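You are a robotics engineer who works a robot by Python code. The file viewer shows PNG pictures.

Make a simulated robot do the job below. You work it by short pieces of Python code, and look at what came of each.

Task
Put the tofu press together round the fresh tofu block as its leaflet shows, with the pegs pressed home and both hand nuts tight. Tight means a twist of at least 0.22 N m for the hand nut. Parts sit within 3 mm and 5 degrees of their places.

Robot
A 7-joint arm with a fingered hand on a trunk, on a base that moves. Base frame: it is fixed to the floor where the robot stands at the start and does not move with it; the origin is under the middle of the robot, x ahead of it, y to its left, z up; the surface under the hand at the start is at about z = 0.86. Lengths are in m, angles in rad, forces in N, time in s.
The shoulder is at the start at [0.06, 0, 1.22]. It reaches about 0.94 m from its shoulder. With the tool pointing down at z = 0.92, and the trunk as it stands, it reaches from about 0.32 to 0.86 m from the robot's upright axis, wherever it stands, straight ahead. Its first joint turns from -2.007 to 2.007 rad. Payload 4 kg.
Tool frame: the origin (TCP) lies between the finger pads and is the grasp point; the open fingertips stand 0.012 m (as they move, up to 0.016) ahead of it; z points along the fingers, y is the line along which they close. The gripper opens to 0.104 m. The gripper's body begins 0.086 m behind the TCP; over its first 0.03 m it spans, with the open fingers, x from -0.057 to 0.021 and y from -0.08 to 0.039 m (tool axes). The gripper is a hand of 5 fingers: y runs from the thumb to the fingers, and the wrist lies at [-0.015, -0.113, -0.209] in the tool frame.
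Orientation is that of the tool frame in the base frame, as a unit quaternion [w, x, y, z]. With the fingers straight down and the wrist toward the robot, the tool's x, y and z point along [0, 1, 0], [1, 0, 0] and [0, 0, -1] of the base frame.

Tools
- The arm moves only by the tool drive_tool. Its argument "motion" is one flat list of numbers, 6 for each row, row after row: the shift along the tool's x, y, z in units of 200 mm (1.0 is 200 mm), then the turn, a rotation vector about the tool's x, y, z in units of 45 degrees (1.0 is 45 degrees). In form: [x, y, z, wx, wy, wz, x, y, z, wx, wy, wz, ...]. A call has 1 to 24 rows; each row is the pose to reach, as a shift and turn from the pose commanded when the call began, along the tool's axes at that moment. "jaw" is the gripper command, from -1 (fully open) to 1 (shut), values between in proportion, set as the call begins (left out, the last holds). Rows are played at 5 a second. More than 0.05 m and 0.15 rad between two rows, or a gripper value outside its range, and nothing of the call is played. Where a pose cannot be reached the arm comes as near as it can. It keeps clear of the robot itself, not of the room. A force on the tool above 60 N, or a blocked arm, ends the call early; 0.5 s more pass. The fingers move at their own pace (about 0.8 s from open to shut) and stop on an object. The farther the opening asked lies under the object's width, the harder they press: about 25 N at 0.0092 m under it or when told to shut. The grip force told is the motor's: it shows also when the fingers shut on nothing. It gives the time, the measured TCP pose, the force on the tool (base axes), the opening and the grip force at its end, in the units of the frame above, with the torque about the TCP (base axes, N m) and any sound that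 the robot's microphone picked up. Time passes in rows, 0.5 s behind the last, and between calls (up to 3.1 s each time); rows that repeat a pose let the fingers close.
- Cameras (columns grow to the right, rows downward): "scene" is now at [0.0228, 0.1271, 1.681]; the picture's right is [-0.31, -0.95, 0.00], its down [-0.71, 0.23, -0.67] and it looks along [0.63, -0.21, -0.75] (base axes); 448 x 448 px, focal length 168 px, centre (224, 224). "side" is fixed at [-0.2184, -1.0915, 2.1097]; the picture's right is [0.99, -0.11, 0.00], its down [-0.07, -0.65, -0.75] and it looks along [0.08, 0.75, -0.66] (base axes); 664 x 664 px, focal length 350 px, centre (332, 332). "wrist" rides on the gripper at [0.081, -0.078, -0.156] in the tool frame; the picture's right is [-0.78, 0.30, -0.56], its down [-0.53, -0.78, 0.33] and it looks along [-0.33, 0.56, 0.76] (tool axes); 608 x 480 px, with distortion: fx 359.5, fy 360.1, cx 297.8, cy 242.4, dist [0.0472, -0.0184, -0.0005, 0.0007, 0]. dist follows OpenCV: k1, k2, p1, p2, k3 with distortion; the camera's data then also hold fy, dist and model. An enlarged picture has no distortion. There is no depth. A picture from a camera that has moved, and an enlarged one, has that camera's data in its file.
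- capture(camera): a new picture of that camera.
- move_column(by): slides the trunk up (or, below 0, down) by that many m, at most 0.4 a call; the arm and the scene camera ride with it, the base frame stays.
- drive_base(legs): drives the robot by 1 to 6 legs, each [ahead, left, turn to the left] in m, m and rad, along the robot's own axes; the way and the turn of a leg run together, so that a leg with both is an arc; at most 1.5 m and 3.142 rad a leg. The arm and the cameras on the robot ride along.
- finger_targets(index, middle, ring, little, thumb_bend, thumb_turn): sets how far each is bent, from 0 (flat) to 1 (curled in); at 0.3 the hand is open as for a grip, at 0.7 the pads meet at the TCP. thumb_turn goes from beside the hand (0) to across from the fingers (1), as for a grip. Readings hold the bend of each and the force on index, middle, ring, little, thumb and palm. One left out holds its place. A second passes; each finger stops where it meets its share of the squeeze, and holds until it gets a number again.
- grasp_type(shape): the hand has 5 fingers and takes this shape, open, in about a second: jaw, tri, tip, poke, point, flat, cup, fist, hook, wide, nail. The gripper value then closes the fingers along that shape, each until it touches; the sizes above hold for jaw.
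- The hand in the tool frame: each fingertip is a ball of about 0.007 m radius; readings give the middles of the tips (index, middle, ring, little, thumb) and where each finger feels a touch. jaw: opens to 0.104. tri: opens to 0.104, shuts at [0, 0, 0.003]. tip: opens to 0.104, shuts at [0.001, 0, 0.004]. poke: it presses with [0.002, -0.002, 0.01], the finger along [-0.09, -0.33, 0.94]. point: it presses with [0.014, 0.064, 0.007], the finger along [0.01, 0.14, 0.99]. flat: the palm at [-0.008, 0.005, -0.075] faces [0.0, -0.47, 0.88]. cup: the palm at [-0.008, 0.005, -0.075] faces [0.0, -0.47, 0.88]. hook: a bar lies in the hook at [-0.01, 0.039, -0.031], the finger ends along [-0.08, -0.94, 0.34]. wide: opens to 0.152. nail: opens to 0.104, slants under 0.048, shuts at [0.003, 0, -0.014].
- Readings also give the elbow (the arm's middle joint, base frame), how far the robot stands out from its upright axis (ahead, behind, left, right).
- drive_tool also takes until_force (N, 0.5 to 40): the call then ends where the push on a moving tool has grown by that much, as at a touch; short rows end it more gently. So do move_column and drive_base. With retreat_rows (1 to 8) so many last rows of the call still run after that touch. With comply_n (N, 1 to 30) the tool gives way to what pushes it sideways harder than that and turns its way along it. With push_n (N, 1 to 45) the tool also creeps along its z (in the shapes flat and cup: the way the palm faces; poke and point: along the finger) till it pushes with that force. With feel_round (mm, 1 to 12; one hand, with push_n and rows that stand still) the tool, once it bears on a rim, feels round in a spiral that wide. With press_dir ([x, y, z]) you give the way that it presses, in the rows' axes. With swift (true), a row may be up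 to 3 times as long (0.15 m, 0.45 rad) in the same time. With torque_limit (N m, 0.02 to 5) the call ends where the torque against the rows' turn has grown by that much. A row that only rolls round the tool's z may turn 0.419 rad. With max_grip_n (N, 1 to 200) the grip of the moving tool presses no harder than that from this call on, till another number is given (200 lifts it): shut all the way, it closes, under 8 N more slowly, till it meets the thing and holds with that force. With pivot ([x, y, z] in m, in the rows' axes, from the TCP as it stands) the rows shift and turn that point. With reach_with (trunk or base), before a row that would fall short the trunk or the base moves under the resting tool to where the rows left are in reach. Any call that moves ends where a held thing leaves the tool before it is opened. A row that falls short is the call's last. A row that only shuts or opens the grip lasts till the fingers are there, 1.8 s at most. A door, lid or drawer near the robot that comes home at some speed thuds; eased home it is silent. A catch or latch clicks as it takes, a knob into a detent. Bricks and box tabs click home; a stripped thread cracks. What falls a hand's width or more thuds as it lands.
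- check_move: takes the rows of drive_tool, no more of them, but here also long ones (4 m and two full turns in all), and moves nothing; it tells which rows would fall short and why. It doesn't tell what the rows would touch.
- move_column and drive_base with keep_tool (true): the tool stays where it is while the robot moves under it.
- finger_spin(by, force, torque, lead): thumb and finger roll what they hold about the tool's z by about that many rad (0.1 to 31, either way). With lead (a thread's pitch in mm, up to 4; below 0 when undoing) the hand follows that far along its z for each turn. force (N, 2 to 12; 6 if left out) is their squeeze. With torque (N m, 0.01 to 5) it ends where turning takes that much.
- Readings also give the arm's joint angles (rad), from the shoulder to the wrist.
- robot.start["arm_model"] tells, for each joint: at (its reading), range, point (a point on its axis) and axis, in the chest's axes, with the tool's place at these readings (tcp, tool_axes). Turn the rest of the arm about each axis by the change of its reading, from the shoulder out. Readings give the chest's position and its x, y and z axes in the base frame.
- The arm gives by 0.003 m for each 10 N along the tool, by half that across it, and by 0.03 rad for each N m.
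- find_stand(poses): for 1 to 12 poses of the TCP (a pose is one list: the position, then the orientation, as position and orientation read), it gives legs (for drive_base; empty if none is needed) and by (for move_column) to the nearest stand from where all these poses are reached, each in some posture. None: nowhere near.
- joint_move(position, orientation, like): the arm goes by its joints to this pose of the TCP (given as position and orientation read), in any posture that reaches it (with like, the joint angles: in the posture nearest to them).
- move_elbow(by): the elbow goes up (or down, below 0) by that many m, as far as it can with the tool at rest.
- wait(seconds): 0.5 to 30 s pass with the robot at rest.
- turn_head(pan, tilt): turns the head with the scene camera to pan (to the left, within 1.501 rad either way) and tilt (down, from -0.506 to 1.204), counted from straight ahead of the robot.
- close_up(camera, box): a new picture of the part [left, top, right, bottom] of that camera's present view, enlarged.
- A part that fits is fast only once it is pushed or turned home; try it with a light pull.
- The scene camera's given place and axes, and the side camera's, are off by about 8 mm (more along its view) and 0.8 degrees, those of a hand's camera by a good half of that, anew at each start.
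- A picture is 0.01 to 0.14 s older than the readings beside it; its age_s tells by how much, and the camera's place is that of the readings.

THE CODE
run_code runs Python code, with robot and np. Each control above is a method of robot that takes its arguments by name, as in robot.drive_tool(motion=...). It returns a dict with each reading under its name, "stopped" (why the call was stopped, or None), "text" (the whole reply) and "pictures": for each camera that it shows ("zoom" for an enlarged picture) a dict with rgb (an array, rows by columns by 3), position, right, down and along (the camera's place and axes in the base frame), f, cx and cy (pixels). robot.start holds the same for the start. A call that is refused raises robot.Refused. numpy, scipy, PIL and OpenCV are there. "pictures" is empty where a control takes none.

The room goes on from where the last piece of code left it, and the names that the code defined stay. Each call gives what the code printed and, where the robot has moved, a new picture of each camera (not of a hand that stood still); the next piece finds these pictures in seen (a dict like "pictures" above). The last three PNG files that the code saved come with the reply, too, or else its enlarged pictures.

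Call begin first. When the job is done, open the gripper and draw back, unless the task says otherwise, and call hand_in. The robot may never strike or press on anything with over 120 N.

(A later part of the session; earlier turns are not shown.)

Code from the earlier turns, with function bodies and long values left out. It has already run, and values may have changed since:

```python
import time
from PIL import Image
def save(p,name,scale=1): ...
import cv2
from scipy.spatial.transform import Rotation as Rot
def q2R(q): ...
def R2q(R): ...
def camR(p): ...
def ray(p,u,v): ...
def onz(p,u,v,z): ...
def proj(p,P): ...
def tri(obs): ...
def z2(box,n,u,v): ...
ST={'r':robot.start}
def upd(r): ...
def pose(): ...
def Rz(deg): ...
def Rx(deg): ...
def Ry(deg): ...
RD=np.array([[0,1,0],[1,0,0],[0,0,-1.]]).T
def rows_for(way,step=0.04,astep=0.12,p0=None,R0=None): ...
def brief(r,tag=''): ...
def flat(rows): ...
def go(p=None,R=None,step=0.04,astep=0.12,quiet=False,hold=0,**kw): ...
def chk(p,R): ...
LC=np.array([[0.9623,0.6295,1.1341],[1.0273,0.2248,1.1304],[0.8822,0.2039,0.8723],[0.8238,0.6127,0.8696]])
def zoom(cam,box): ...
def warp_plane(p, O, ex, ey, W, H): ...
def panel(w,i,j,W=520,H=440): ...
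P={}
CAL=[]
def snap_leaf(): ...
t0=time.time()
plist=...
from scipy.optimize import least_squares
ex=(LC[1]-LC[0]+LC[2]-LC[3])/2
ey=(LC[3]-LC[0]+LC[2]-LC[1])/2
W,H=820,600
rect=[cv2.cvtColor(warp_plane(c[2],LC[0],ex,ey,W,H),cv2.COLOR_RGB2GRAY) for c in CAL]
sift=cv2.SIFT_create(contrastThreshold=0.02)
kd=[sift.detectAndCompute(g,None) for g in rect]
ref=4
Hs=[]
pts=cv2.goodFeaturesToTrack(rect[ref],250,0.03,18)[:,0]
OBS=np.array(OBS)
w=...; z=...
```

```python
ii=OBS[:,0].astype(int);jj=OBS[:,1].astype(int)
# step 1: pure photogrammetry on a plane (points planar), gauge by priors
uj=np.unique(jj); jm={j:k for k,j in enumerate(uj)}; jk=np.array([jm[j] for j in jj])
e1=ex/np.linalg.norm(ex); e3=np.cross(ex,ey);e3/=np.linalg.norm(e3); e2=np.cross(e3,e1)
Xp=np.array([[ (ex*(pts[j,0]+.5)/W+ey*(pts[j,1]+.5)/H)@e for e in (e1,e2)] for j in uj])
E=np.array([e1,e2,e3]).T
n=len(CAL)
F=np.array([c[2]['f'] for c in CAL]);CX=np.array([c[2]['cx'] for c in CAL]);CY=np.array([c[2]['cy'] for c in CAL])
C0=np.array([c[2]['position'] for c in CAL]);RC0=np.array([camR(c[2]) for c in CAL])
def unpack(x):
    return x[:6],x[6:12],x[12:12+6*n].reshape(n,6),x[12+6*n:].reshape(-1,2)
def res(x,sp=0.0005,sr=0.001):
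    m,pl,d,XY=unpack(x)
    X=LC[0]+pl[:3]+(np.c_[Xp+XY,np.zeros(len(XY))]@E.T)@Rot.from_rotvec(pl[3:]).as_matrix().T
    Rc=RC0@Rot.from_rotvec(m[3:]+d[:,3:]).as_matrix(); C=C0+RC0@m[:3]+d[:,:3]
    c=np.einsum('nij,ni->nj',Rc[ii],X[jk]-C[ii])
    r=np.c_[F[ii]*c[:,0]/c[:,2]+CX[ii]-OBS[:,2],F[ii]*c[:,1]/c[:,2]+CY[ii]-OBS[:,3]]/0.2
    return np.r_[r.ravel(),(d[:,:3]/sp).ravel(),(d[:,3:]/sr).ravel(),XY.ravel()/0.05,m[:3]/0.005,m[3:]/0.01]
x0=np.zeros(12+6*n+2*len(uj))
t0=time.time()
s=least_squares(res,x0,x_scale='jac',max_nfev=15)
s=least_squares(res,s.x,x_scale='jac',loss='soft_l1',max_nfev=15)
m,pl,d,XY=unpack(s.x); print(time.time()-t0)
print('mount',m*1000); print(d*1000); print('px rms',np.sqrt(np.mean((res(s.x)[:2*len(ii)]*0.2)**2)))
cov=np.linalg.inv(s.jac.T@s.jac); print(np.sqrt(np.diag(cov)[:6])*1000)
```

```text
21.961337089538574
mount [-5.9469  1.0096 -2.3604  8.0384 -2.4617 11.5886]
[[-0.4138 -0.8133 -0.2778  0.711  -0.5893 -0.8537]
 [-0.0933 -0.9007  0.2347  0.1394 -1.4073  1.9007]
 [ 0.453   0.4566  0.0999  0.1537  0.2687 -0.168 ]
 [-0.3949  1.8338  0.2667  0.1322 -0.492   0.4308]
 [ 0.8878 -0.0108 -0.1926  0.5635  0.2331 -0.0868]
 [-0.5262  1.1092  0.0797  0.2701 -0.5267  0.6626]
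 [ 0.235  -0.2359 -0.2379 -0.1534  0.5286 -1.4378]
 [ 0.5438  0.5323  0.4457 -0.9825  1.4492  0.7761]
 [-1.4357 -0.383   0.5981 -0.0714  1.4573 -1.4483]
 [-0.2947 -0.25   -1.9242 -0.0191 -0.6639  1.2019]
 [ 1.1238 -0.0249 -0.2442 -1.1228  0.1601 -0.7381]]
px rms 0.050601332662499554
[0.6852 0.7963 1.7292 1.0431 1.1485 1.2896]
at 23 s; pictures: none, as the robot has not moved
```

```python
MNT=m.copy()
def fix(p,mm=None):
    mm=MNT if mm is None else mm
    q=dict(p); R=camR(p); q['position']=np.array(p['position'])+R@mm[:3]; R=R@Rot.from_rotvec(mm[3:]).as_matrix()
    q['right'],q['down'],q['along']=R[:,0],R[:,1],R[:,2]; return q
J0=[0.454,0.098,0.339,2.143,0.164,0.267,-0.271]
go([0.55,0.2,1.17],Rz(10)@RD)
r=upd(robot.joint_move(position=[0.48,0,1.17],orientation=R2q(RD),like=[0,0.1,0,2.1,0,0.3,0])); brief(r); print(r['joint angles'],r['elbow'])
r=upd(robot.drive_base(legs=[[0.17,-0.16,0.1745]])); print(r['text'])
```

```text
t 24.9 p [0.5512, 0.2028, 1.1732] q [-0.001, 0.642, 0.766, -0.003] F [-0.4, -0.5, 0.3] T [-0.01, 0.03, 0.02] op 0.1037 g 0.0 stop None
 t 28.5 p [0.4789, 0.0004, 1.17] q [0.001, 0.706, 0.708, -0.001] F [-0.1, 0.1, 0.8] T [0.0, -0.01, 0.0] op 0.1037 g 0.1 stop None
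[0.073, 0.033, 0.019, 2.11, 0.096, 0.356, -0.136] [0.07, -0.0011, 1.5734]
t: 30.7
position: [0.6584, -0.0633, 1.1697]
orientation: [-0.001, 0.644, 0.765, -0.001]
ft_force: [1.0, 0.4, -0.1]
ft_torque: [-0.02, 0.01, 0.0]
opening: 0.1037
gripper_force: 0.1
shape: jaw
bend: [0.3, 0.3, 0.3, 0.3, 0.3, 0.97]
finger forces: [0.1, 0.0, 0.0, 0.0, 0.0, 0.0]
fingertips: [[0.0054, 0.0571, 0.0032], [-0.0112, 0.0586, 0.0038], [-0.0281, 0.0589, 0.0002], [-0.0433, 0.0565, -0.0185], [0.0002, -0.0596, 0.0017]]
joint angles: [0.073, 0.033, 0.019, 2.108, 0.096, 0.356, -0.136]
elbow: [0.2574, -0.1316, 1.5698]
trunk travel left (down, up): [-0.8, 0.19]
robot x, y, heading: [0.1852, -0.1429, 0.165]
stands out: [0.556, 0.276, 0.276, 0.276]
chest position: [0.1861, -0.1439, 1.2195]
chest axes: [[0.9855, 0.1699, -0.001], [-0.1699, 0.9855, -0.0005], [0.0009, 0.0006, 1.0]]
head pan, tilt: [-0.316, 0.841]
at 31 s; pictures: scene, wrist, side
```

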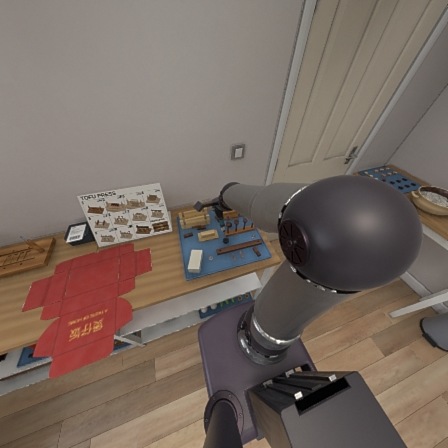

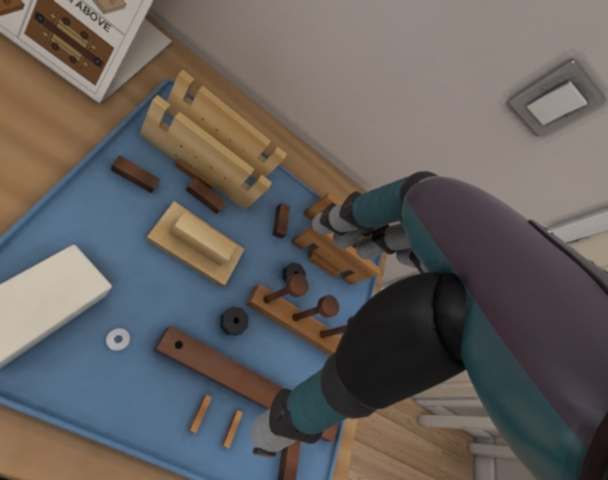

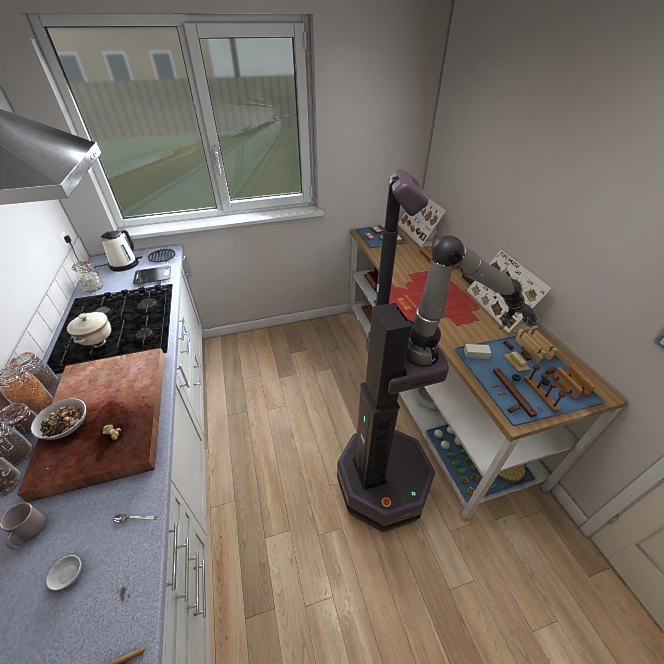

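```python
BR=Rz(10)
def pose():
    r=ST['r']; return BR.T@np.array(r['position'],float), BR.T@q2R(r['orientation'])
def toB(p,cam):
    q=fix(p) if cam=='wrist' else dict(p)
    for k in ('position','right','down','along'): q[k]=BR.T@np.array(q[k])
    return q
def cap(cam): return toB(robot.capture(camera=cam)['pictures'][cam],cam)
def zoom(cam,box): return toB(robot.close_up(camera=cam,box=[float(b) for b in box])['pictures']['zoom'],cam)
def rob():
    r=ST['r']; c=BR.T@np.array(r['chest position']); a=r['chest axes'][0]
    return c, np.degrees(np.arctan2(a[1],a[0]))-10
def brief(r,tag=''):
    p=BR.T@np.array(r['position']); R=BR.T@q2R(r['orientation'])
    e=Rot.from_matrix(R@RD.T).as_euler('ZYX',degrees=True)
    print(tag,'t',r.get('t'),'p',p.round(4),'ypr',e.round(1),'F',(BR.T@np.array(r['ft_force'])).round(1),'T',(BR.T@np.array(r['ft_torque'])).round(2),'op',r.get('opening'),'g',r.get('gripper_force'),'stop',r.get('stopped'))
    first=[l for l in r['text'].split('\n') if not any(l.startswith(k+':') for k in r.keys())]
    if first: print('   ',' | '.join(first))
def TR(yaw=0,pit=0,rol=0): return Rz(yaw)@Ry(pit)@Rx(rol)@RD
def hires(cam,box,s=3):
    """tiled enlargement stitched into one undistorted pinhole picture"""
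    Wc,Hc={'wrist':(608,480),'scene':(448,448),'side':(664,664)}[cam]
    box=[max(0,box[0]),max(0,box[1]),min(Wc,box[2]),min(Hc,box[3])]
    tw,th=Wc/s,Hc/s
    nx=max(1,int(np.ceil((box[2]-box[0]-8)/(tw-8))));ny=max(1,int(np.ceil((box[3]-box[1]-8)/(th-8))))
    xs=[np.clip((box[0]+box[2]-tw)/2,0,Wc-tw)] if nx==1 else np.linspace(box[0],box[2]-tw,nx)
    ys=[np.clip((box[1]+box[3]-th)/2,0,Hc-th)] if ny==1 else np.linspace(box[1],box[3]-th,ny)
    T=[zoom(cam,[x,y,x+tw,y+th]) for y in ys for x in xs]
    if len(T)==1: return T[0]
    f=np.mean([t['f'] for t in T])
    x0=min(-t['cx']/t['f'] for t in T);x1=max((Wc-t['cx'])/t['f'] for t in T);y0=min(-t['cy']/t['f'] for t in T);y1=max((Hc-t['cy'])/t['f'] for t in T)
    Wn,Hn=int((x1-x0)*f),int((y1-y0)*f)
    acc=np.zeros((Hn,Wn,3),np.float32);wt=np.zeros((Hn,Wn),np.float32)
    wgt=np.minimum.outer(np.minimum(np.arange(Hc),np.arange(Hc)[::-1]),np.minimum(np.arange(Wc),np.arange(Wc)[::-1])).astype(np.float32).clip(0,20)
    for t in T:
        k=f/t['f']; M=np.array([[k,0,(0.5-t['cx'])*k-x0*f-.5],[0,k,(0.5-t['cy'])*k-y0*f-.5]])
        w_=cv2.warpAffine(wgt,M,(Wn,Hn)); acc+=cv2.warpAffine(np.asarray(t['rgb']).astype(np.float32),M,(Wn,Hn),flags=cv2.INTER_CUBIC)*w_[...,None]; wt+=w_
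    q=dict(T[0]); q['rgb']=(acc/np.maximum(wt,1e-3)[...,None]).clip(0,255).astype(np.uint8); q['f']=f;q['cx']=-x0*f;q['cy']=-y0*f
    return q
def ortho(p,u0,u1,v0,v1,z,res=0.0005):
    return warp_plane(p,np.array([u1,v1,z]),np.array([0,v0-v1,0]),np.array([u0-u1,0,0]),int(round((v1-v0)/res)),int(round((u1-u0)/res)))
def sv(a,name): Image.fromarray(np.asarray(a)).save(name)
print(rob())
TV=[]
t0=time.time()
for p,R in [([0.66,-0.25,1.08],TR(0,15)),([0.66,-0.46,1.08],TR(0,15)),([0.84,-0.48,1.08],TR(0,8)),([0.84,-0.27,1.08],TR(0,8))]:
    go(p,R,hold=2)
    TV.append(hires('wrist',[0,0,400,470],3))
    print(TV[-1]['rgb'].shape,TV[-1]['f'],time.time()-t0)
save(TV[0],'a.png',0.7);save(TV[2],'b.png',0.7);save(TV[3],'c.png',0.7)
```

```text
(array([ 0.1583, -0.174 ,  1.2195]), np.float64(-0.2183717344370244))
 t 32.8 p [ 0.6612 -0.25    1.0777] ypr [-0.1 14.8  0.1] F [-0.1  0.9  0. ] T [-0.01 -0.01 -0.03] op 0.1037 g 0.0 stop None
(1406, 1196, 3) 1088.4416666666666 18.835313320159912
 t 34.6 p [ 0.6599 -0.4597  1.0814] ypr [-0.1 15.2 -0.2] F [ 0.5 -1.1 -0.4] T [-0.01  0.01 -0.02] op 0.1037 g 0.0 stop None
(1406, 1196, 3) 1088.4416666666666 37.42653560638428
 t 36.3 p [ 0.839  -0.4785  1.0833] ypr [0.3 8.  0.1] F [0.9 0.4 0.4] T [ 0.02 -0.01 -0.02] op 0.1037 g 0.1 stop None
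(1406, 1196, 3) 1088.4416666666666 54.06335806846619
 t 38.0 p [ 0.8398 -0.2729  1.0804] ypr [0.2 8.  0.1] F [0.4 0.9 0.2] T [ 0.   -0.04 -0.02] op 0.1037 g 0.0 stop None
(1406, 1196, 3) 1088.4416666666666 73.72342252731323
at 38 s; pictures: scene, wrist, side, a.png, b.png, c.png
```

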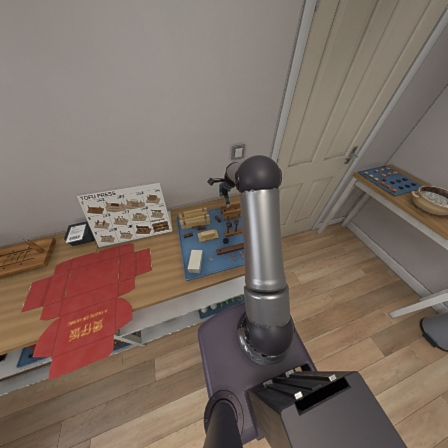

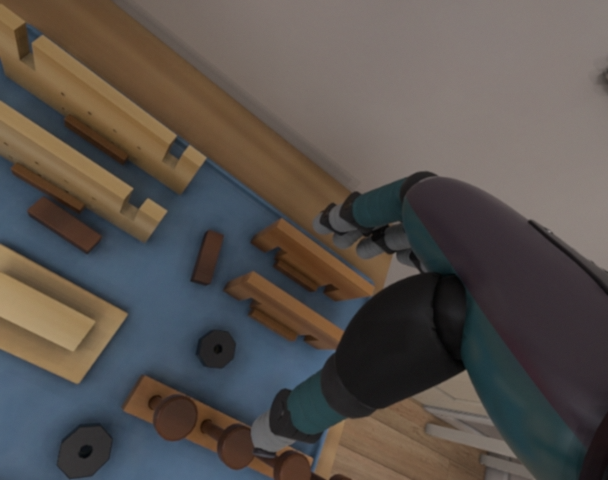

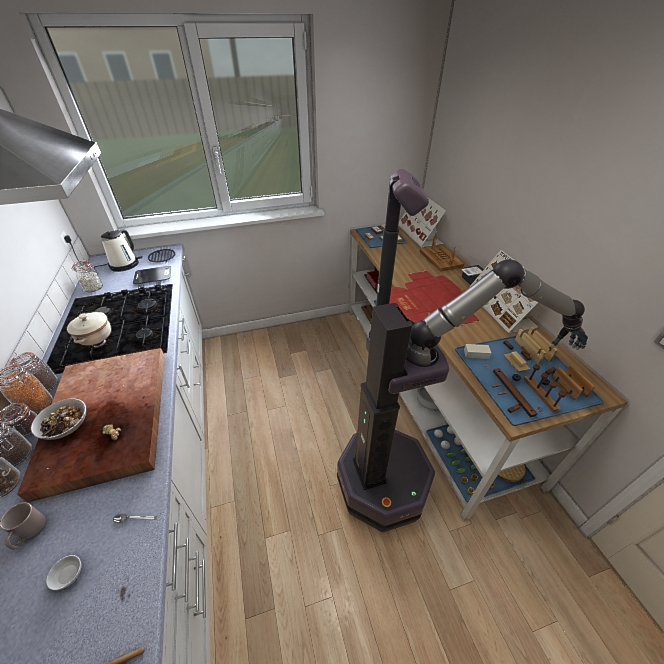

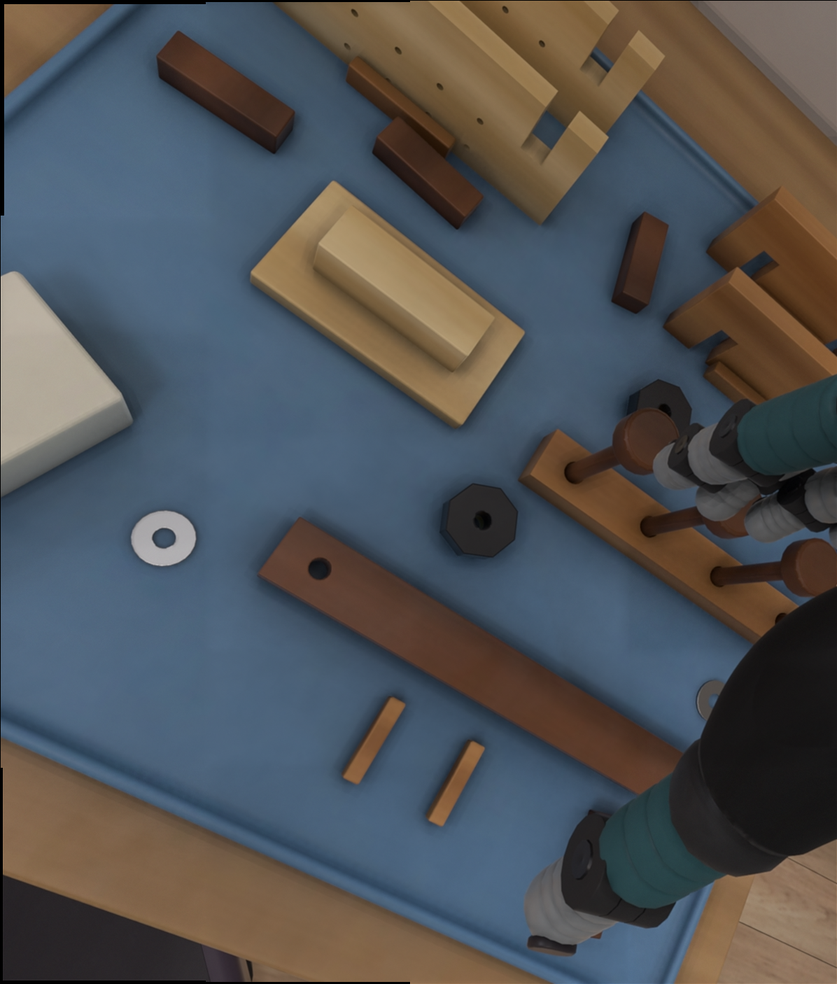

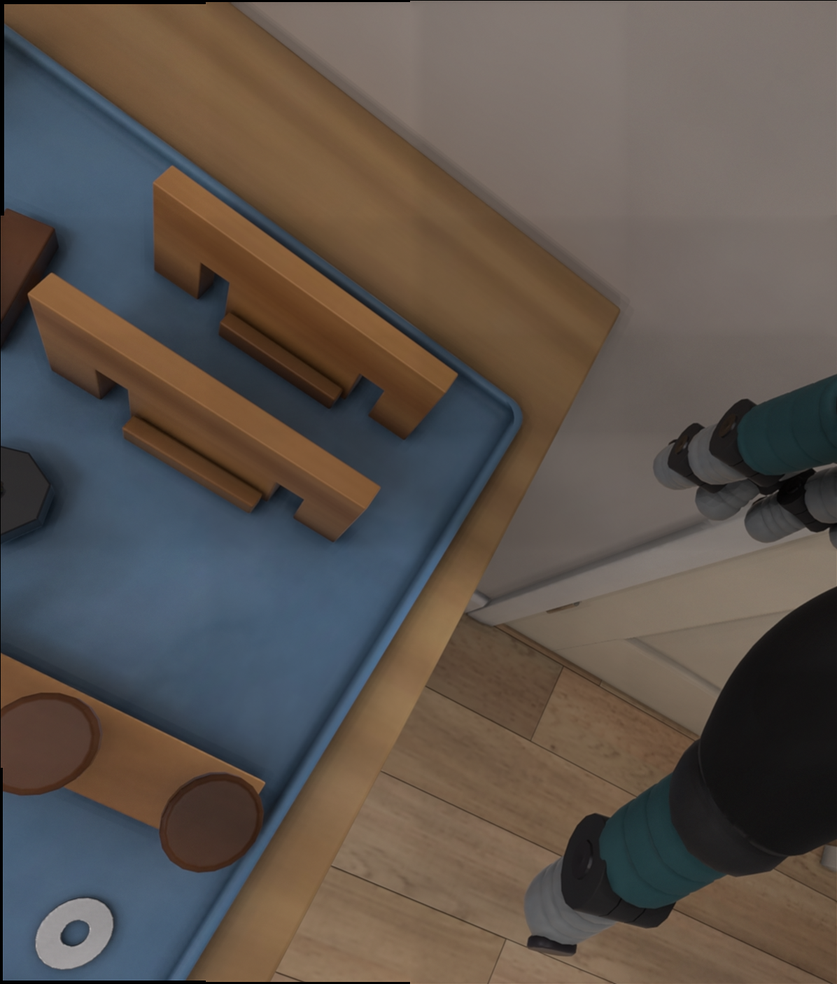

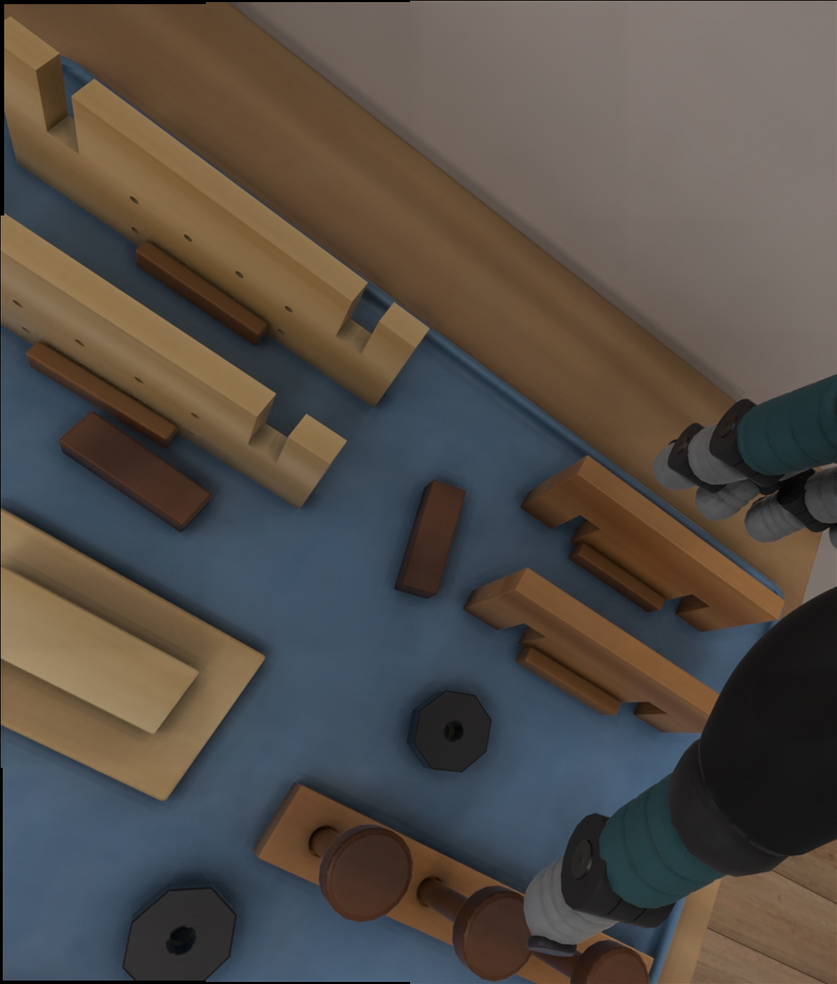

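```python
for p,R in [([0.84,-0.15,1.08],TR(0,8)),([0.64,-0.12,1.08],TR(0,15))]:
    go(p,R,hold=2)
    TV.append(hires('wrist',[0,0,400,470],3))
save(TV[1],'a.png',0.7);save(TV[4],'b.png',0.7);save(TV[5],'c.png',0.7)
```

```text
t 39.5 p [ 0.8419 -0.1477  1.0786] ypr [-0.4  7.8 -0.2] F [-0.5 -0.6  0.1] T [ 0.01 -0.02  0.01] op 0.1037 g 0.0 stop None
 t 41.7 p [ 0.6387 -0.1191  1.0816] ypr [ 0.1 15.1  0.1] F [-0.1 -0.2  0.4] T [-0.03  0.02 -0.02] op 0.1037 g 0.1 stop None
at 42 s; pictures: scene, wrist, side, a.png, b.png, c.png
```

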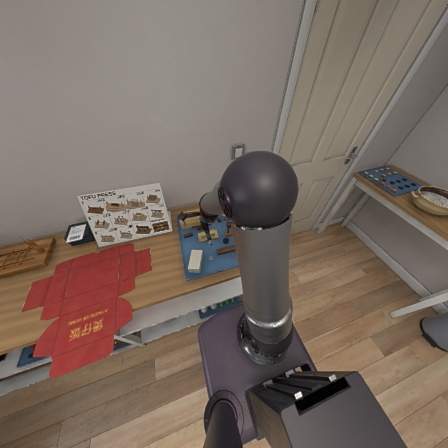

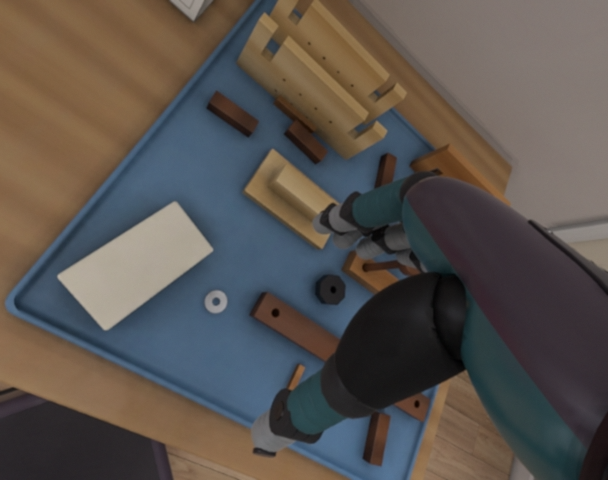

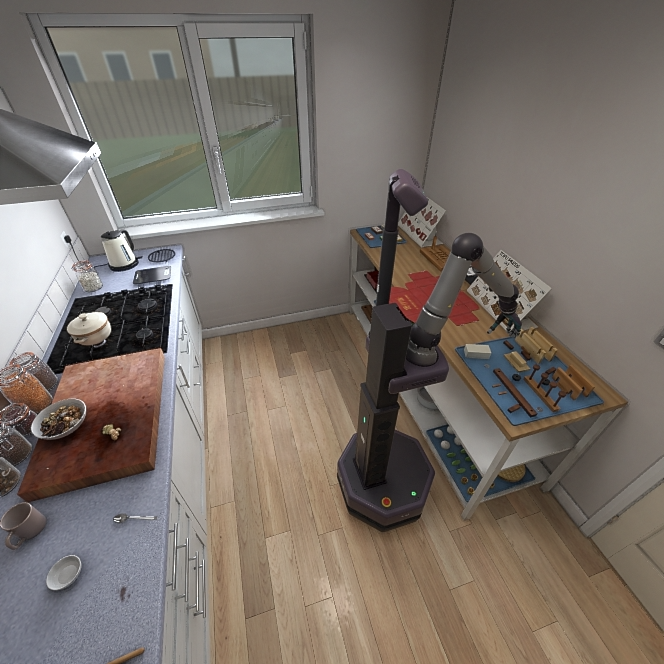

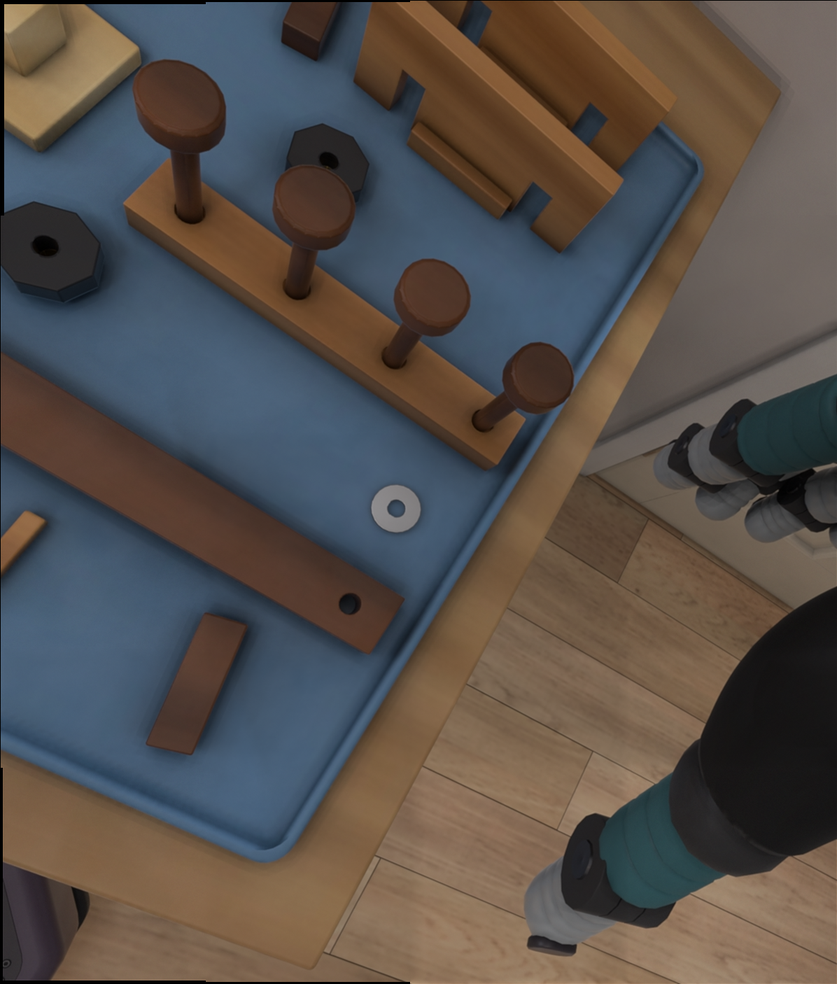

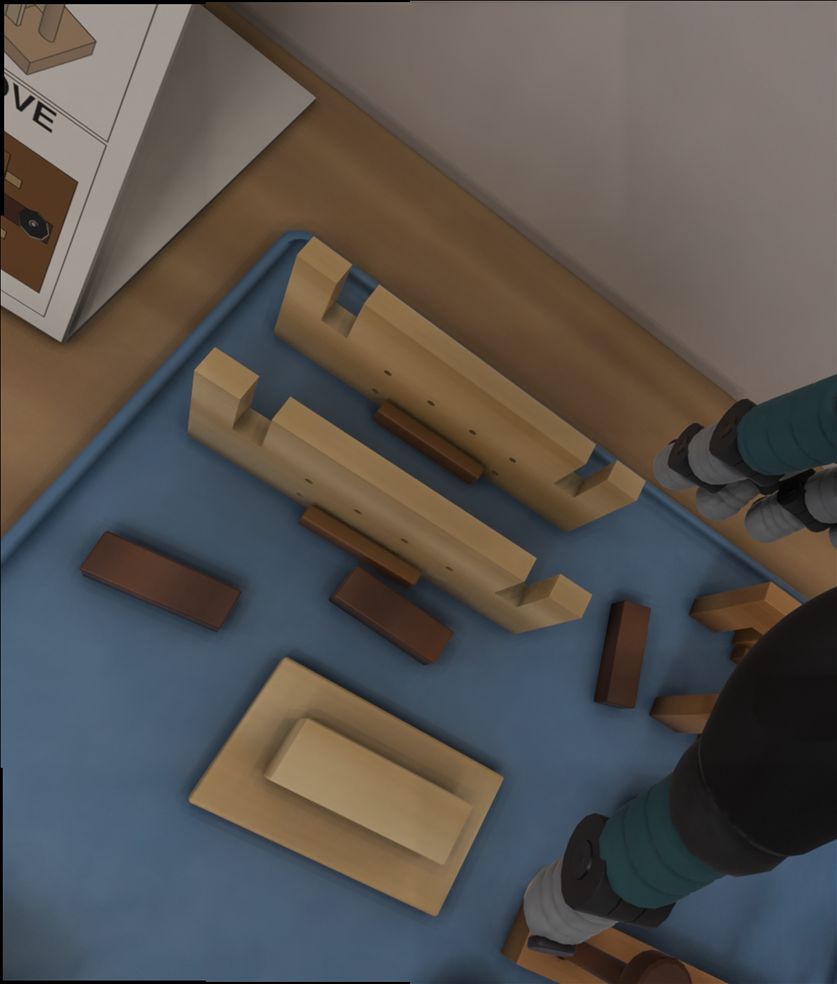

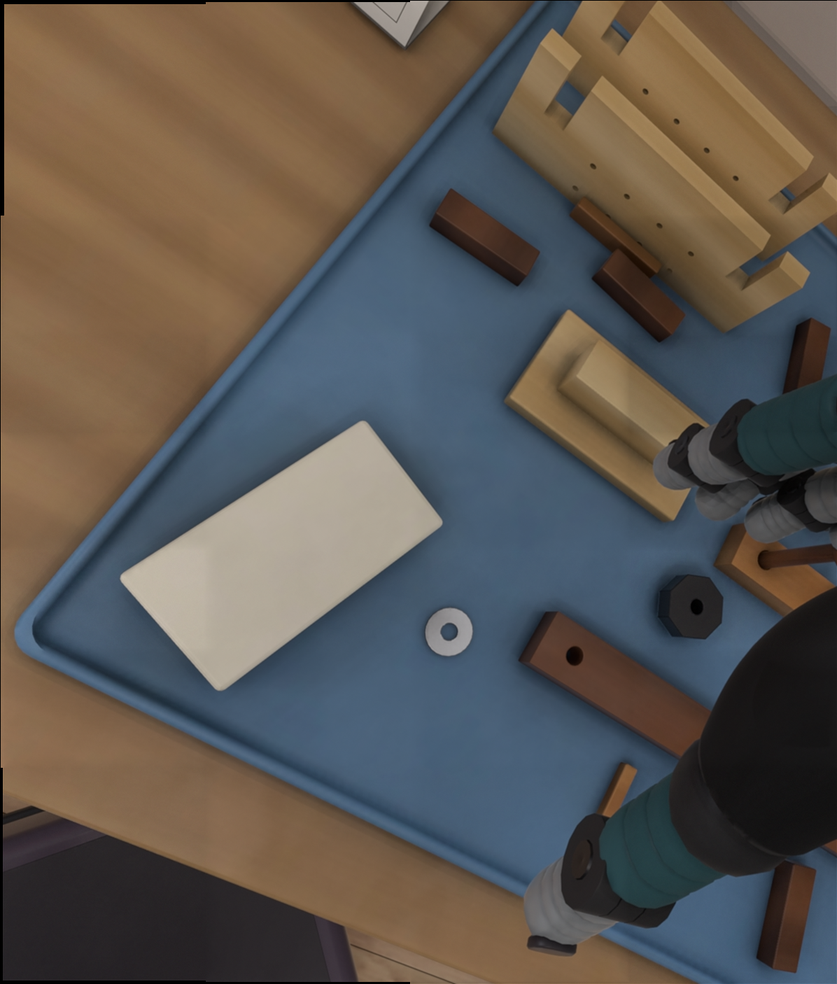

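```python
PK={
'washA':{0:(163.5,538),5:(449,631.5)},
'washB':{1:(396,508.5),2:(75,933)},
'nutA':{0:(482,520),1:(45,246),3:(181,940),5:(697,606.5)},
'nutB':{1:(329,160),3:(453.5,731)},
'barL':{0:(319.5,568),5:(574.5,655.5)},
'lid1':{0:(334,181),4:(286,657),5:(569,310)},
'lid2':{0:(251,272),4:(189,799),5:(505,400)},
'lid3':{0:(525,333),3:(265,657),4:(503,777),1:(141,53)},
'lh1':{4:(303,717),5:(598,340)},
'lh2':{0:(320,240),4:(272,779),5:(577,372)},
'lh3':{0:(495,319),3:(198,672),4:(472,805)},
'lh4':{0:(463,357),3:(153,734),4:(444,864)},
'w1_LB':{4:(214,348),5:(554,29)},
'w1_RB':{0:(607,138),3:(347,440),4:(592,595),5:(810,275)},
'w1_RnB':{0:(583,112),3:(307,413),4:(561,574),5:(791,253)},
'w1_RmB':{0:(557,90),3:(276,394),4:(536,558),5:(770,236)},
'w1_LmB':{4:(290,397),5:(603,77)},
'w1_Rbot':{0:(541,224),3:(301,508),4:(516,634),5:(725,331)},
'w1_Lbot':{4:(189,433),5:(494,130)},
'w2_RB':{0:(665,56),3:(429,328),4:(645,483)},
'w2_LB':{4:(314,237),3:(10,18)},
'w2_Rbot':{3:(376,406),4:(568,532)},
'e1_LB':{0:(737,268),2:(51,273),3:(527,568)},
'e1_RB':{1:(622,181),2:(380,488)},
'e1_Lbot':{0:(664,325),1:(354,78),3:(464,605),4:(650,713)},
'e1_Rbot':{1:(561,251),2:(336,541)},
'e2_LB':{0:(780,187),2:(172,166),3:(586,456),4:(770,582)},
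'e2_RB':{1:(676,100),2:(458,376)},
'e2_Lbot':{0:(707,250),2:(155,271),3:(522,505),4:(690,611)},
'peg1':{1:(179,94),3:(366,872),0:(651,436)},
'peg2':{1:(314,201),3:(497,935)},
'peg3':{1:(434,293),2:(40,744)},
'peg4':{1:(541,376),2:(211,822)},
'rack1':{0:(557,430),1:(167,160),3:(299,784)},
'rack2':{1:(524,421),2:(264,783)},
'sA1':{0:(178,31),4:(108,532),5:(451,189)},
'sA2':{0:(294,113),4:(241,592),5:(539,253)},
'sA3':{0:(158,57),4:(82,566),5:(433,213)},
'sB1':{0:(398,118),3:(93,412),4:(358,567),5:(616,251)},
'sB2':{0:(483,197),3:(210,494),4:(453,631),5:(684,313)},
'sC1':{0:(668,224),3:(465,490),4:(650,608),5:(830,328),2:(57,230)},
'sD1':{1:(249,624),5:(815,869)},
'sD2':{1:(191,755),5:(796,972)},
}
def pick(PK,V,s):
    out={}
    for k,o in PK.items():
        X,e=tri([(V[i],u/s,v/s) for i,(u,v) in o.items()]); out[k]=X; print(k,X,np.round(np.array(e)*1000,1))
    return out
TP=pick(PK,TV,0.7)
for z in (0.89,0.895,0.9,0.905): print(z,[onz(TV[5],u/.7,v/.7,z)[:2] for u,v in [(364,419),(443,523),(220,692),(119,578)]])
```

```text
washA [ 0.6387 -0.1247  0.8729] [0.2 0.2]
washB [ 0.7024 -0.4116  0.8671] [0. 0.]
nutA [ 0.7153 -0.2377  0.8865] [1.6 0.8 1.  0.4]
nutB [ 0.8243 -0.2973  0.8891] [0.2 0.2]
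barL [ 0.6571 -0.1839  0.8885] [0.3 0.3]
lid1 [ 0.825  -0.0924  0.8742] [1.3 1.  1.6]
lid2 [ 0.7606 -0.0888  0.8708] [1.9 1.  2.4]
lid3 [ 0.8193 -0.2091  0.8738] [0.9 1.7 1.3 0.2]
lh1 [ 0.8049 -0.1096  0.9002] [1.5 1.5]
lh2 [ 0.7795 -0.1084  0.9057] [0.9 0.8 0.5]
lh3 [ 0.8006 -0.1898  0.9019] [0.8 1.5 1.2]
lh4 [ 0.7749 -0.1884  0.9014] [2.4 1.8 1.9]
w1_LB [ 0.9054 -0.0066  0.9392] [1.1 1.1]
w1_RB [ 0.8983 -0.1872  0.9396] [2.1 0.9 1.5 1.7]
w1_RnB [ 0.8986 -0.1699  0.9414] [0.8 0.9 1.7 1.8]
w1_RmB [ 0.8994 -0.1557  0.9399] [2.  1.6 1.4 1.1]
w1_LmB [ 0.9055 -0.0378  0.9373] [1.1 1.1]
w1_Rbot [ 0.8864 -0.1865  0.8661] [1.6 1.8 1.2 0.4]
w1_Lbot [ 0.8949 -0.006   0.8633] [0.7 0.7]
w2_RB [ 0.9629 -0.1888  0.9409] [1.3 1.4 0.7]
w2_LB [ 0.9711 -0.0078  0.9376] [1.4 1.4]
w2_Rbot [ 0.9542 -0.1902  0.8618] [1.1 1.1]
e1_LB [ 0.8935 -0.2788  0.9358] [1.2 1.2 1.5]
e1_RB [ 0.8915 -0.414   0.9325] [0.1 0.1]
e1_Lbot [ 0.8846 -0.2782  0.8668] [1.  0.4 1.5 1.2]
e1_Rbot [ 0.8807 -0.4138  0.8666] [0.4 0.4]
e2_LB [ 0.9595 -0.2807  0.9344] [1.5 1.1 2.1 1.4]
e2_RB [ 0.9579 -0.4164  0.9309] [0.3 0.3]
e2_Lbot [ 0.95   -0.2806  0.8659] [1.1 1.1 2.1 2.4]
peg1 [ 0.7639 -0.2663  0.9694] [0.9 1.1 1.3]
peg2 [ 0.7612 -0.3189  0.9697] [0.4 0.4]
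peg3 [ 0.761  -0.3709  0.9674] [0.2 0.2]
peg4 [ 0.7593 -0.4229  0.9664] [0.1 0.1]
rack1 [ 0.7785 -0.2479  0.8844] [0.6 0.1 0.6]
rack2 [ 0.7737 -0.4416  0.8821] [0.1 0.1]
sA1 [ 0.837  -0.0066  0.8789] [1.7 1.2 1.4]
sA2 [ 0.8401 -0.0617  0.8778] [1.5 1.1 1.6]
sA3 [ 0.8218 -0.0062  0.8747] [1.4 1.  1.5]
sB1 [ 0.8739 -0.0983  0.8775] [1.7 1.1 1.3 1.2]
sB2 [ 0.8687 -0.1528  0.8779] [1.1 1.8 1.6 0.4]
sC1 [ 0.9334 -0.2476  0.8797] [1.6 1.5 1.2 0.9 0.5]
sD1 [ 0.6222 -0.3837  0.8806] [1. 1.]
sD2 [ 0.5676 -0.3931  0.8821] [0.6 0.6]
0.89 [array([ 0.7018, -0.0363]), array([ 0.6794, -0.0922]), array([ 0.5708, -0.0497]), array([0.5924, 0.0061])]
0.895 [array([ 0.7003, -0.0363]), array([ 0.6782, -0.0915]), array([ 0.5711, -0.0495]), array([0.5925, 0.0055])]
0.9 [array([ 0.6989, -0.0363]), array([ 0.6771, -0.0907]), array([ 0.5715, -0.0493]), array([0.5926, 0.0049])]
0.905 [array([ 0.6974, -0.0363]), array([ 0.6759, -0.0899]), array([ 0.5719, -0.0491]), array([0.5926, 0.0043])]
at 42 s; pictures: none, as the robot has not moved
```

```python
tc=np.mean([q2R(r['orientation']).T@(w['position']-np.array(r['position'])) for r,w,z in CAL],0)
Rtc=Rot.from_matrix([q2R(r['orientation']).T@camR(w) for r,w,z in CAL]).mean().as_matrix()
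print(tc)
for k,(r,w,z) in enumerate(CAL):
    Rt=q2R(r['orientation']); Rt2=camR(w)@Rtc.T
    print((d[k,:3]*1000).round(1),((np.array(r['position'])+Rt2@tc-w['position'])*1000).round(1),'|',(d[k,3:]*1000).round(1),(Rot.from_matrix(camR(w).T@Rt@Rtc).as_rotvec()*1000).round(1))
# exact relative poses from the leaflet fit -> observations for hand-eye
Rl_=RC0@Rot.from_rotvec(m[3:]+d[:,3:]).as_matrix(); Cl_=C0+RC0@m[:3]+d[:,:3]
def unfix(p):
    R=camR(p)@Rot.from_rotvec(MNT[3:]).as_matrix().T; return np.array(p['position'])-R@MNT[:3],R
raw=[unfix(p) for p in TV]
names=list(PK)
def res2(x):
    mm=x[:6];g=x[6:13];dd=x[13:13+36].reshape(6,6);X=x[49:].reshape(-1,3)
    Rg=Rot.from_rotvec(g[3:6]).as_matrix(); c=Cl_.mean(0)
    r=[]
    r.append((((Cl_-c)@Rg.T*(1+g[6])+c+g[:3])-(C0+RC0@mm[:3])).ravel()/0.0009)
    r.append(Rot.from_matrix(np.transpose(RC0@Rot.from_rotvec(mm[3:]).as_matrix(),(0,2,1))@Rg@Rl_).as_rotvec().ravel()/0.001)
    r+= [dd[:,:3].ravel()/0.0009,dd[:,3:].ravel()/0.001,mm[:3]/0.005,mm[3:]/0.01]
    for k,nm in enumerate(names):
        for i,(u,v) in PK[nm].items():
            C,R=raw[i]; cc=(X[k]-(C+R@mm[:3]+dd[i,:3]))@(R@Rot.from_rotvec(mm[3:]+dd[i,3:]).as_matrix())
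            r.append(np.array([TV[i]['f']*cc[0]/cc[2]+TV[i]['cx']-u/.7,TV[i]['f']*cc[1]/cc[2]+TV[i]['cy']-v/.7])/1.5)
    return np.concatenate(r)
s2=least_squares(res2,np.r_[MNT,np.zeros(43),np.array([TP[k] for k in names]).ravel()],x_scale='jac',loss='soft_l1',max_nfev=20)
print(s2.x[:6]*1000,np.sqrt(np.diag(np.linalg.inv(s2.jac.T@s2.jac))[:6])*1000); print(s2.x[13:49].reshape(6,6)*1000, s2.cost)
for k,nm in enumerate(names): print(nm,s2.x[49+3*k:52+3*k])
```

```text
[ 0.0799 -0.0799 -0.1558]
[-0.4 -0.8 -0.3] [-0.4  0.4  0.7] | [ 0.7 -0.6 -0.9] [ 2.  -2.2 -1.2]
[-0.1 -0.9  0.2] [ 0.2 -0.1  0.3] | [ 0.1 -1.4  1.9] [ 2.9 -2.1  0.7]
[0.5 0.5 0.1] [1.  0.  0.8] | [ 0.2  0.3 -0.2] [ 0.1 -0.5  0.3]
[-0.4  1.8  0.3] [-0.5  3.  -0.6] | [ 0.1 -0.5  0.4] [-0.6  1.6 -0.6]
[ 0.9 -0.  -0.2] [-0.1  0.  -0.6] | [ 0.6  0.2 -0.1] [ 0.2 -0.2 -1.4]
[-0.5  1.1  0.1] [-1.4  0.5  0.4] | [ 0.3 -0.5  0.7] [-1.4  1.  -0.1]
[ 0.2 -0.2 -0.2] [-0.2  0.3 -0.5] | [-0.2  0.5 -1.4] [ 2.1  0.7 -1.6]
[0.5 0.5 0.4] [2.1 1.8 1. ] | [-1.   1.4  0.8] [-0.6  0.7  1.5]
[-1.4 -0.4  0.6] [-1.2 -0.9  1.2] | [-0.1  1.5 -1.4] [-1.8  1.4 -1.2]
[-0.3 -0.3 -1.9] [ 1.2 -2.6 -1. ] | [-0.  -0.7  1.2] [-1.2 -0.   2.8]
[ 1.1 -0.  -0.2] [ 1.3 -0.5 -0.2] | [-1.1  0.2 -0.7] [-1.8 -0.3  1. ]
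[-5.992   0.8512 -2.4851  8.194  -2.309  11.6345] [0.9222 1.0779 2.1035 0.9551 1.0327 1.1389]
[[ 0.2547 -1.0481 -0.0532 -0.0616  0.9576 -0.1215]
 [-0.4885 -0.0926  0.0341 -0.2377  0.2001  0.5527]
 [-0.3312 -0.0781 -0.3646 -0.0079 -0.0017 -0.1888]
 [ 1.0825  0.7697  0.1105  0.3859 -0.6414 -0.1379]
 [-1.2792 -0.3398 -0.1187 -0.3769 -0.2521  0.0258]
 [ 0.6732  0.7712  0.3992  0.3875 -0.0032 -0.1476]] 63.58228974001838
washA [ 0.6399 -0.1253  0.8672]
washB [ 0.7022 -0.4116  0.8669]
nutA [ 0.7161 -0.2376  0.8859]
nutB [ 0.8258 -0.2969  0.8865]
barL [ 0.6586 -0.1853  0.8831]
lid1 [ 0.8245 -0.0925  0.8756]
lid2 [ 0.7603 -0.0891  0.872 ]
lid3 [ 0.8192 -0.2091  0.8743]
lh1 [ 0.8035 -0.1082  0.9042]
lh2 [ 0.779  -0.1087  0.9073]
lh3 [ 0.8004 -0.1897  0.9033]
lh4 [ 0.775  -0.1885  0.9033]
w1_LB [ 0.9028 -0.0066  0.9431]
w1_RB [ 0.8982 -0.1869  0.9408]
w1_RnB [ 0.8985 -0.1694  0.9423]
w1_RmB [ 0.8992 -0.1555  0.9409]
w1_LmB [ 0.9027 -0.0374  0.9414]
w1_Rbot [ 0.8862 -0.1864  0.8672]
w1_Lbot [ 0.8924 -0.0062  0.8682]
w2_RB [ 0.962  -0.1886  0.9425]
w2_LB [ 0.9694 -0.0084  0.9403]
w2_Rbot [ 0.952  -0.1889  0.8665]
e1_LB [ 0.8939 -0.2787  0.9363]
e1_RB [ 0.891  -0.414   0.9329]
e1_Lbot [ 0.8844 -0.2781  0.8674]
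e1_Rbot [ 0.8803 -0.4139  0.867 ]
e2_LB [ 0.959  -0.2806  0.9352]
e2_RB [ 0.9571 -0.4164  0.9316]
e2_Lbot [ 0.9491 -0.2804  0.8674]
peg1 [ 0.7645 -0.2664  0.9689]
peg2 [ 0.7622 -0.3187  0.9678]
peg3 [ 0.7608 -0.371   0.9674]
peg4 [ 0.7591 -0.4229  0.9664]
rack1 [ 0.7792 -0.2477  0.8835]
rack2 [ 0.7735 -0.4415  0.882 ]
sA1 [ 0.8365 -0.007   0.8804]
sA2 [ 0.8396 -0.0619  0.8792]
sA3 [ 0.8213 -0.0068  0.8765]
sB1 [ 0.8738 -0.0982  0.8789]
sB2 [ 0.8684 -0.1527  0.8791]
sC1 [ 0.9334 -0.2475  0.8801]
sD1 [ 0.6227 -0.3837  0.8801]
sD2 [ 0.5679 -0.393   0.8818]
at 42 s; pictures: none, as the robot has not moved
```

```python
MNT=s2.x[:6].copy()
TP={nm:s2.x[49+3*k:52+3*k].copy() for k,nm in enumerate(names)}
for i,p in enumerate(TV):
    C,R=raw[i]; dd=s2.x[13+6*i:19+6*i]; R2=R@Rot.from_rotvec(MNT[3:]+dd[3:]).as_matrix()
    p['position']=C+R@MNT[:3]+dd[:3]; p['right'],p['down'],p['along']=R2.T
def drive_to(u,v,h=0.0,tol=0.008,**kw):
    for it in range(3):
        c,hd=rob(); dv=Rz(hd).T@np.array([u-c[0],v-c[1],0])
        if np.hypot(*dv[:2])<tol and abs(h-hd)<0.7: break
        r=upd(robot.drive_base(legs=[[float(dv[0]),float(dv[1]),float(np.radians(h-hd))]],**kw))
        if r['stopped']: print('BASE STOP',r['stopped']); break
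    print('robot',rob())
go([0.66,-0.174,1.13],TR(0,0))
t0=time.time()
drive_to(0.14,0.82); brief(ST['r']); print(time.time()-t0)
r=upd(robot.turn_head(pan=-0.1,tilt=0.8))
save(zoom('side',[370,230,480,340]),'a.png')
```

```text
t 42.9 p [ 0.6593 -0.1755  1.129 ] ypr [ 0.2 -0.1 -0.2] F [-1.3  0.6 -0.1] T [-0.   -0.02 -0.03] op 0.1037 g 0.1 stop None
robot (array([0.1399, 0.8222, 1.2182]), np.float64(0.03220915208656194))
 t 49.1 p [0.6419 0.8234 1.1295] ypr [ 0.5 -0.  -0.4] F [ 0.7 -0.4  0.6] T [-0.02  0.   -0.01] op 0.1037 g 0.0 stop None
3.28520131111145
at 50 s; pictures: scene, wrist, side, a.png
```

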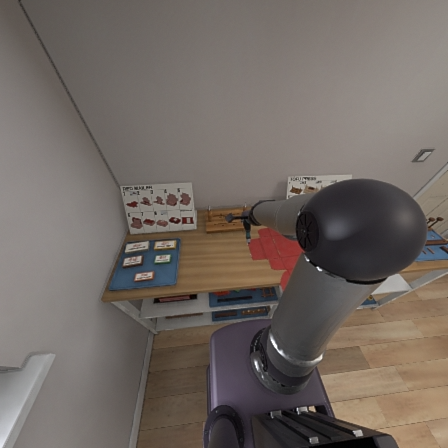

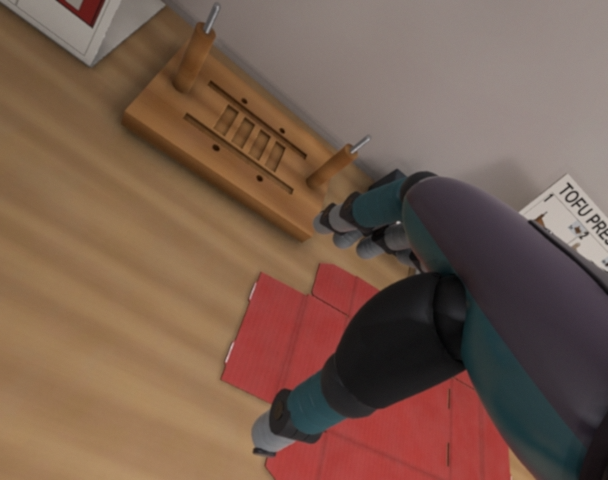

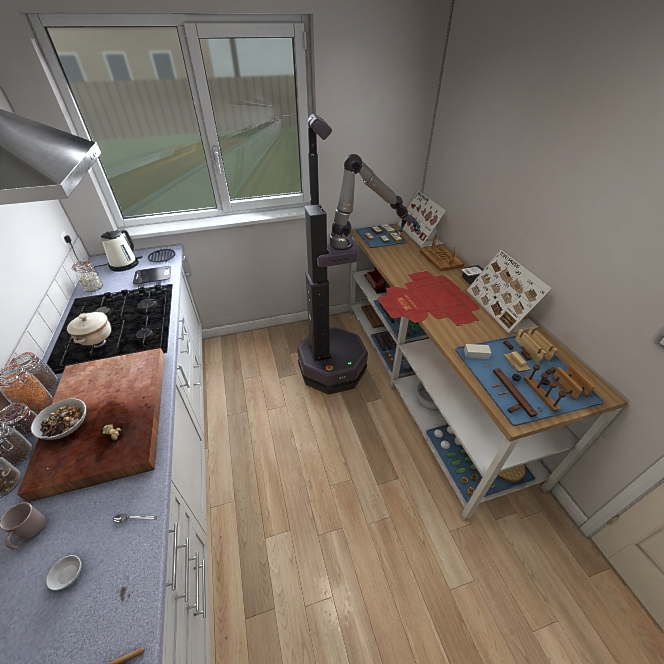

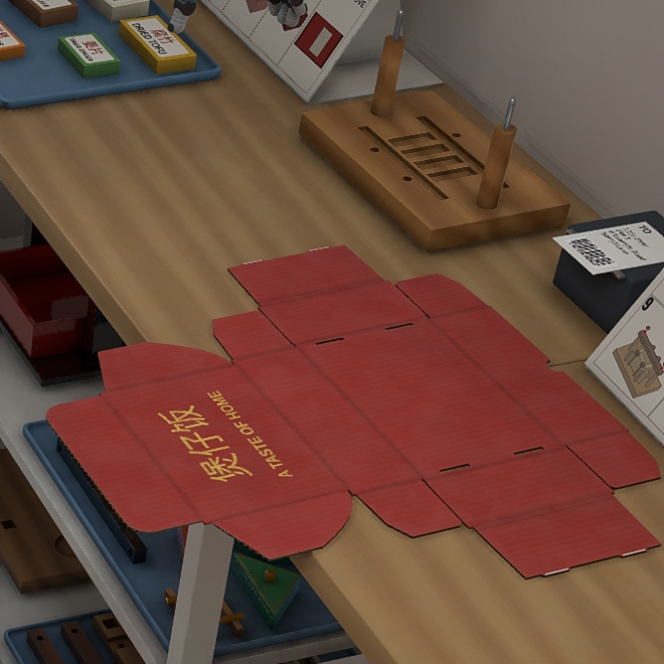

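```python
ROUGH=np.array([[u,v,z] for u in (0.84,1.04) for v in (0.68,1.02) for z in (0.86,0.90)]+[[0.94,0.73,1.04],[0.94,0.97,1.04]])
def view(Pts,s=3,mar=10,cam='wrist'):
    w=cap(cam); uv=proj(w,Pts); lo=uv.min(0)-mar;hi=uv.max(0)+mar
    z=hires(cam,[lo[0],lo[1],hi[0],hi[1]],s)
    if cam=='wrist':
        p,R=pose(); pc=p+R@(tc+Rtc@MNT[:3]); Rc=R@Rtc@Rot.from_rotvec(MNT[3:]).as_matrix()
        Rz_=camR(z); Ra=Rz_@Rot.from_rotvec(0.4*Rot.from_matrix(Rz_.T@Rc).as_rotvec()).as_matrix()
        pt1=z['position']-Rz_@(Rtc@Rot.from_rotvec(MNT[3:]).as_matrix()).T@(tc+Rtc@MNT[:3])
        z['position']=z['position']+0.5*(p-pt1); z['right'],z['down'],z['along']=Ra.T
    return z
drive_to(0.185,0.82)
PV=[]
for p,R in [([0.80,0.72,1.09],TR(0,0)),([0.93,0.68,1.10],TR(0,5)),([0.90,0.84,1.09],TR(0,5)),([0.84,0.88,1.09],TR(-45,0)),([0.88,0.74,1.09],TR(45,0))]:
    c=robot.check_move(motion=flat(rows_for([(np.array(p),R)],0.1,0.3)))
    if 'every row is in reach' not in c['text']: print('skip',p,c['text'][:300]); continue
    go(p,R,hold=2)
    PV.append(view(ROUGH,3)); print(PV[-1]['rgb'].shape)
save(PV[0],'a.png',0.7);save(PV[1],'b.png',0.7);save(PV[3],'c.png',0.7)
```

```text
robot (array([0.1842, 0.8212, 1.2203]), np.float64(-0.07798753563077199))
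 t 53.3 p [0.7987 0.7203 1.0887] ypr [-0.2  0.4  0.1] F [0.6 0.4 0.4] T [0.   0.01 0.01] op 0.1037 g 0.1 stop None
(1028, 965, 3)
 t 54.8 p [0.9308 0.6776 1.1025] ypr [-0.   4.6  0.2] F [-0.1  0.3 -0.2] T [ 0.01 -0.   -0.04] op 0.1037 g 0.0 stop None
(1334, 747, 3)
 t 56.4 p [0.8976 0.8406 1.0894] ypr [-0.1  5.1 -0.4] F [ 0.   0.2 -1.2] T [ 0.01 -0.01 -0.04] op 0.1037 g 0.0 stop None
(1089, 1222, 3)
 t 58.4 p [0.842  0.8802 1.0881] ypr [-44.8  -0.    0.3] F [-0.5 -0.3 -0.3] T [-0.06  0.   -0.02] op 0.1037 g 0.1 stop None
(882, 1109, 3)
 t 61.8 p [0.8806 0.7412 1.0917] ypr [44.8  0.1  0.1] F [ 1.  -0.4 -0.1] T [-0.01  0.01 -0.01] op 0.1037 g 0.0 stop None
(1257, 876, 3)
at 62 s; pictures: scene, wrist, side, a.png, b.png, c.png
```

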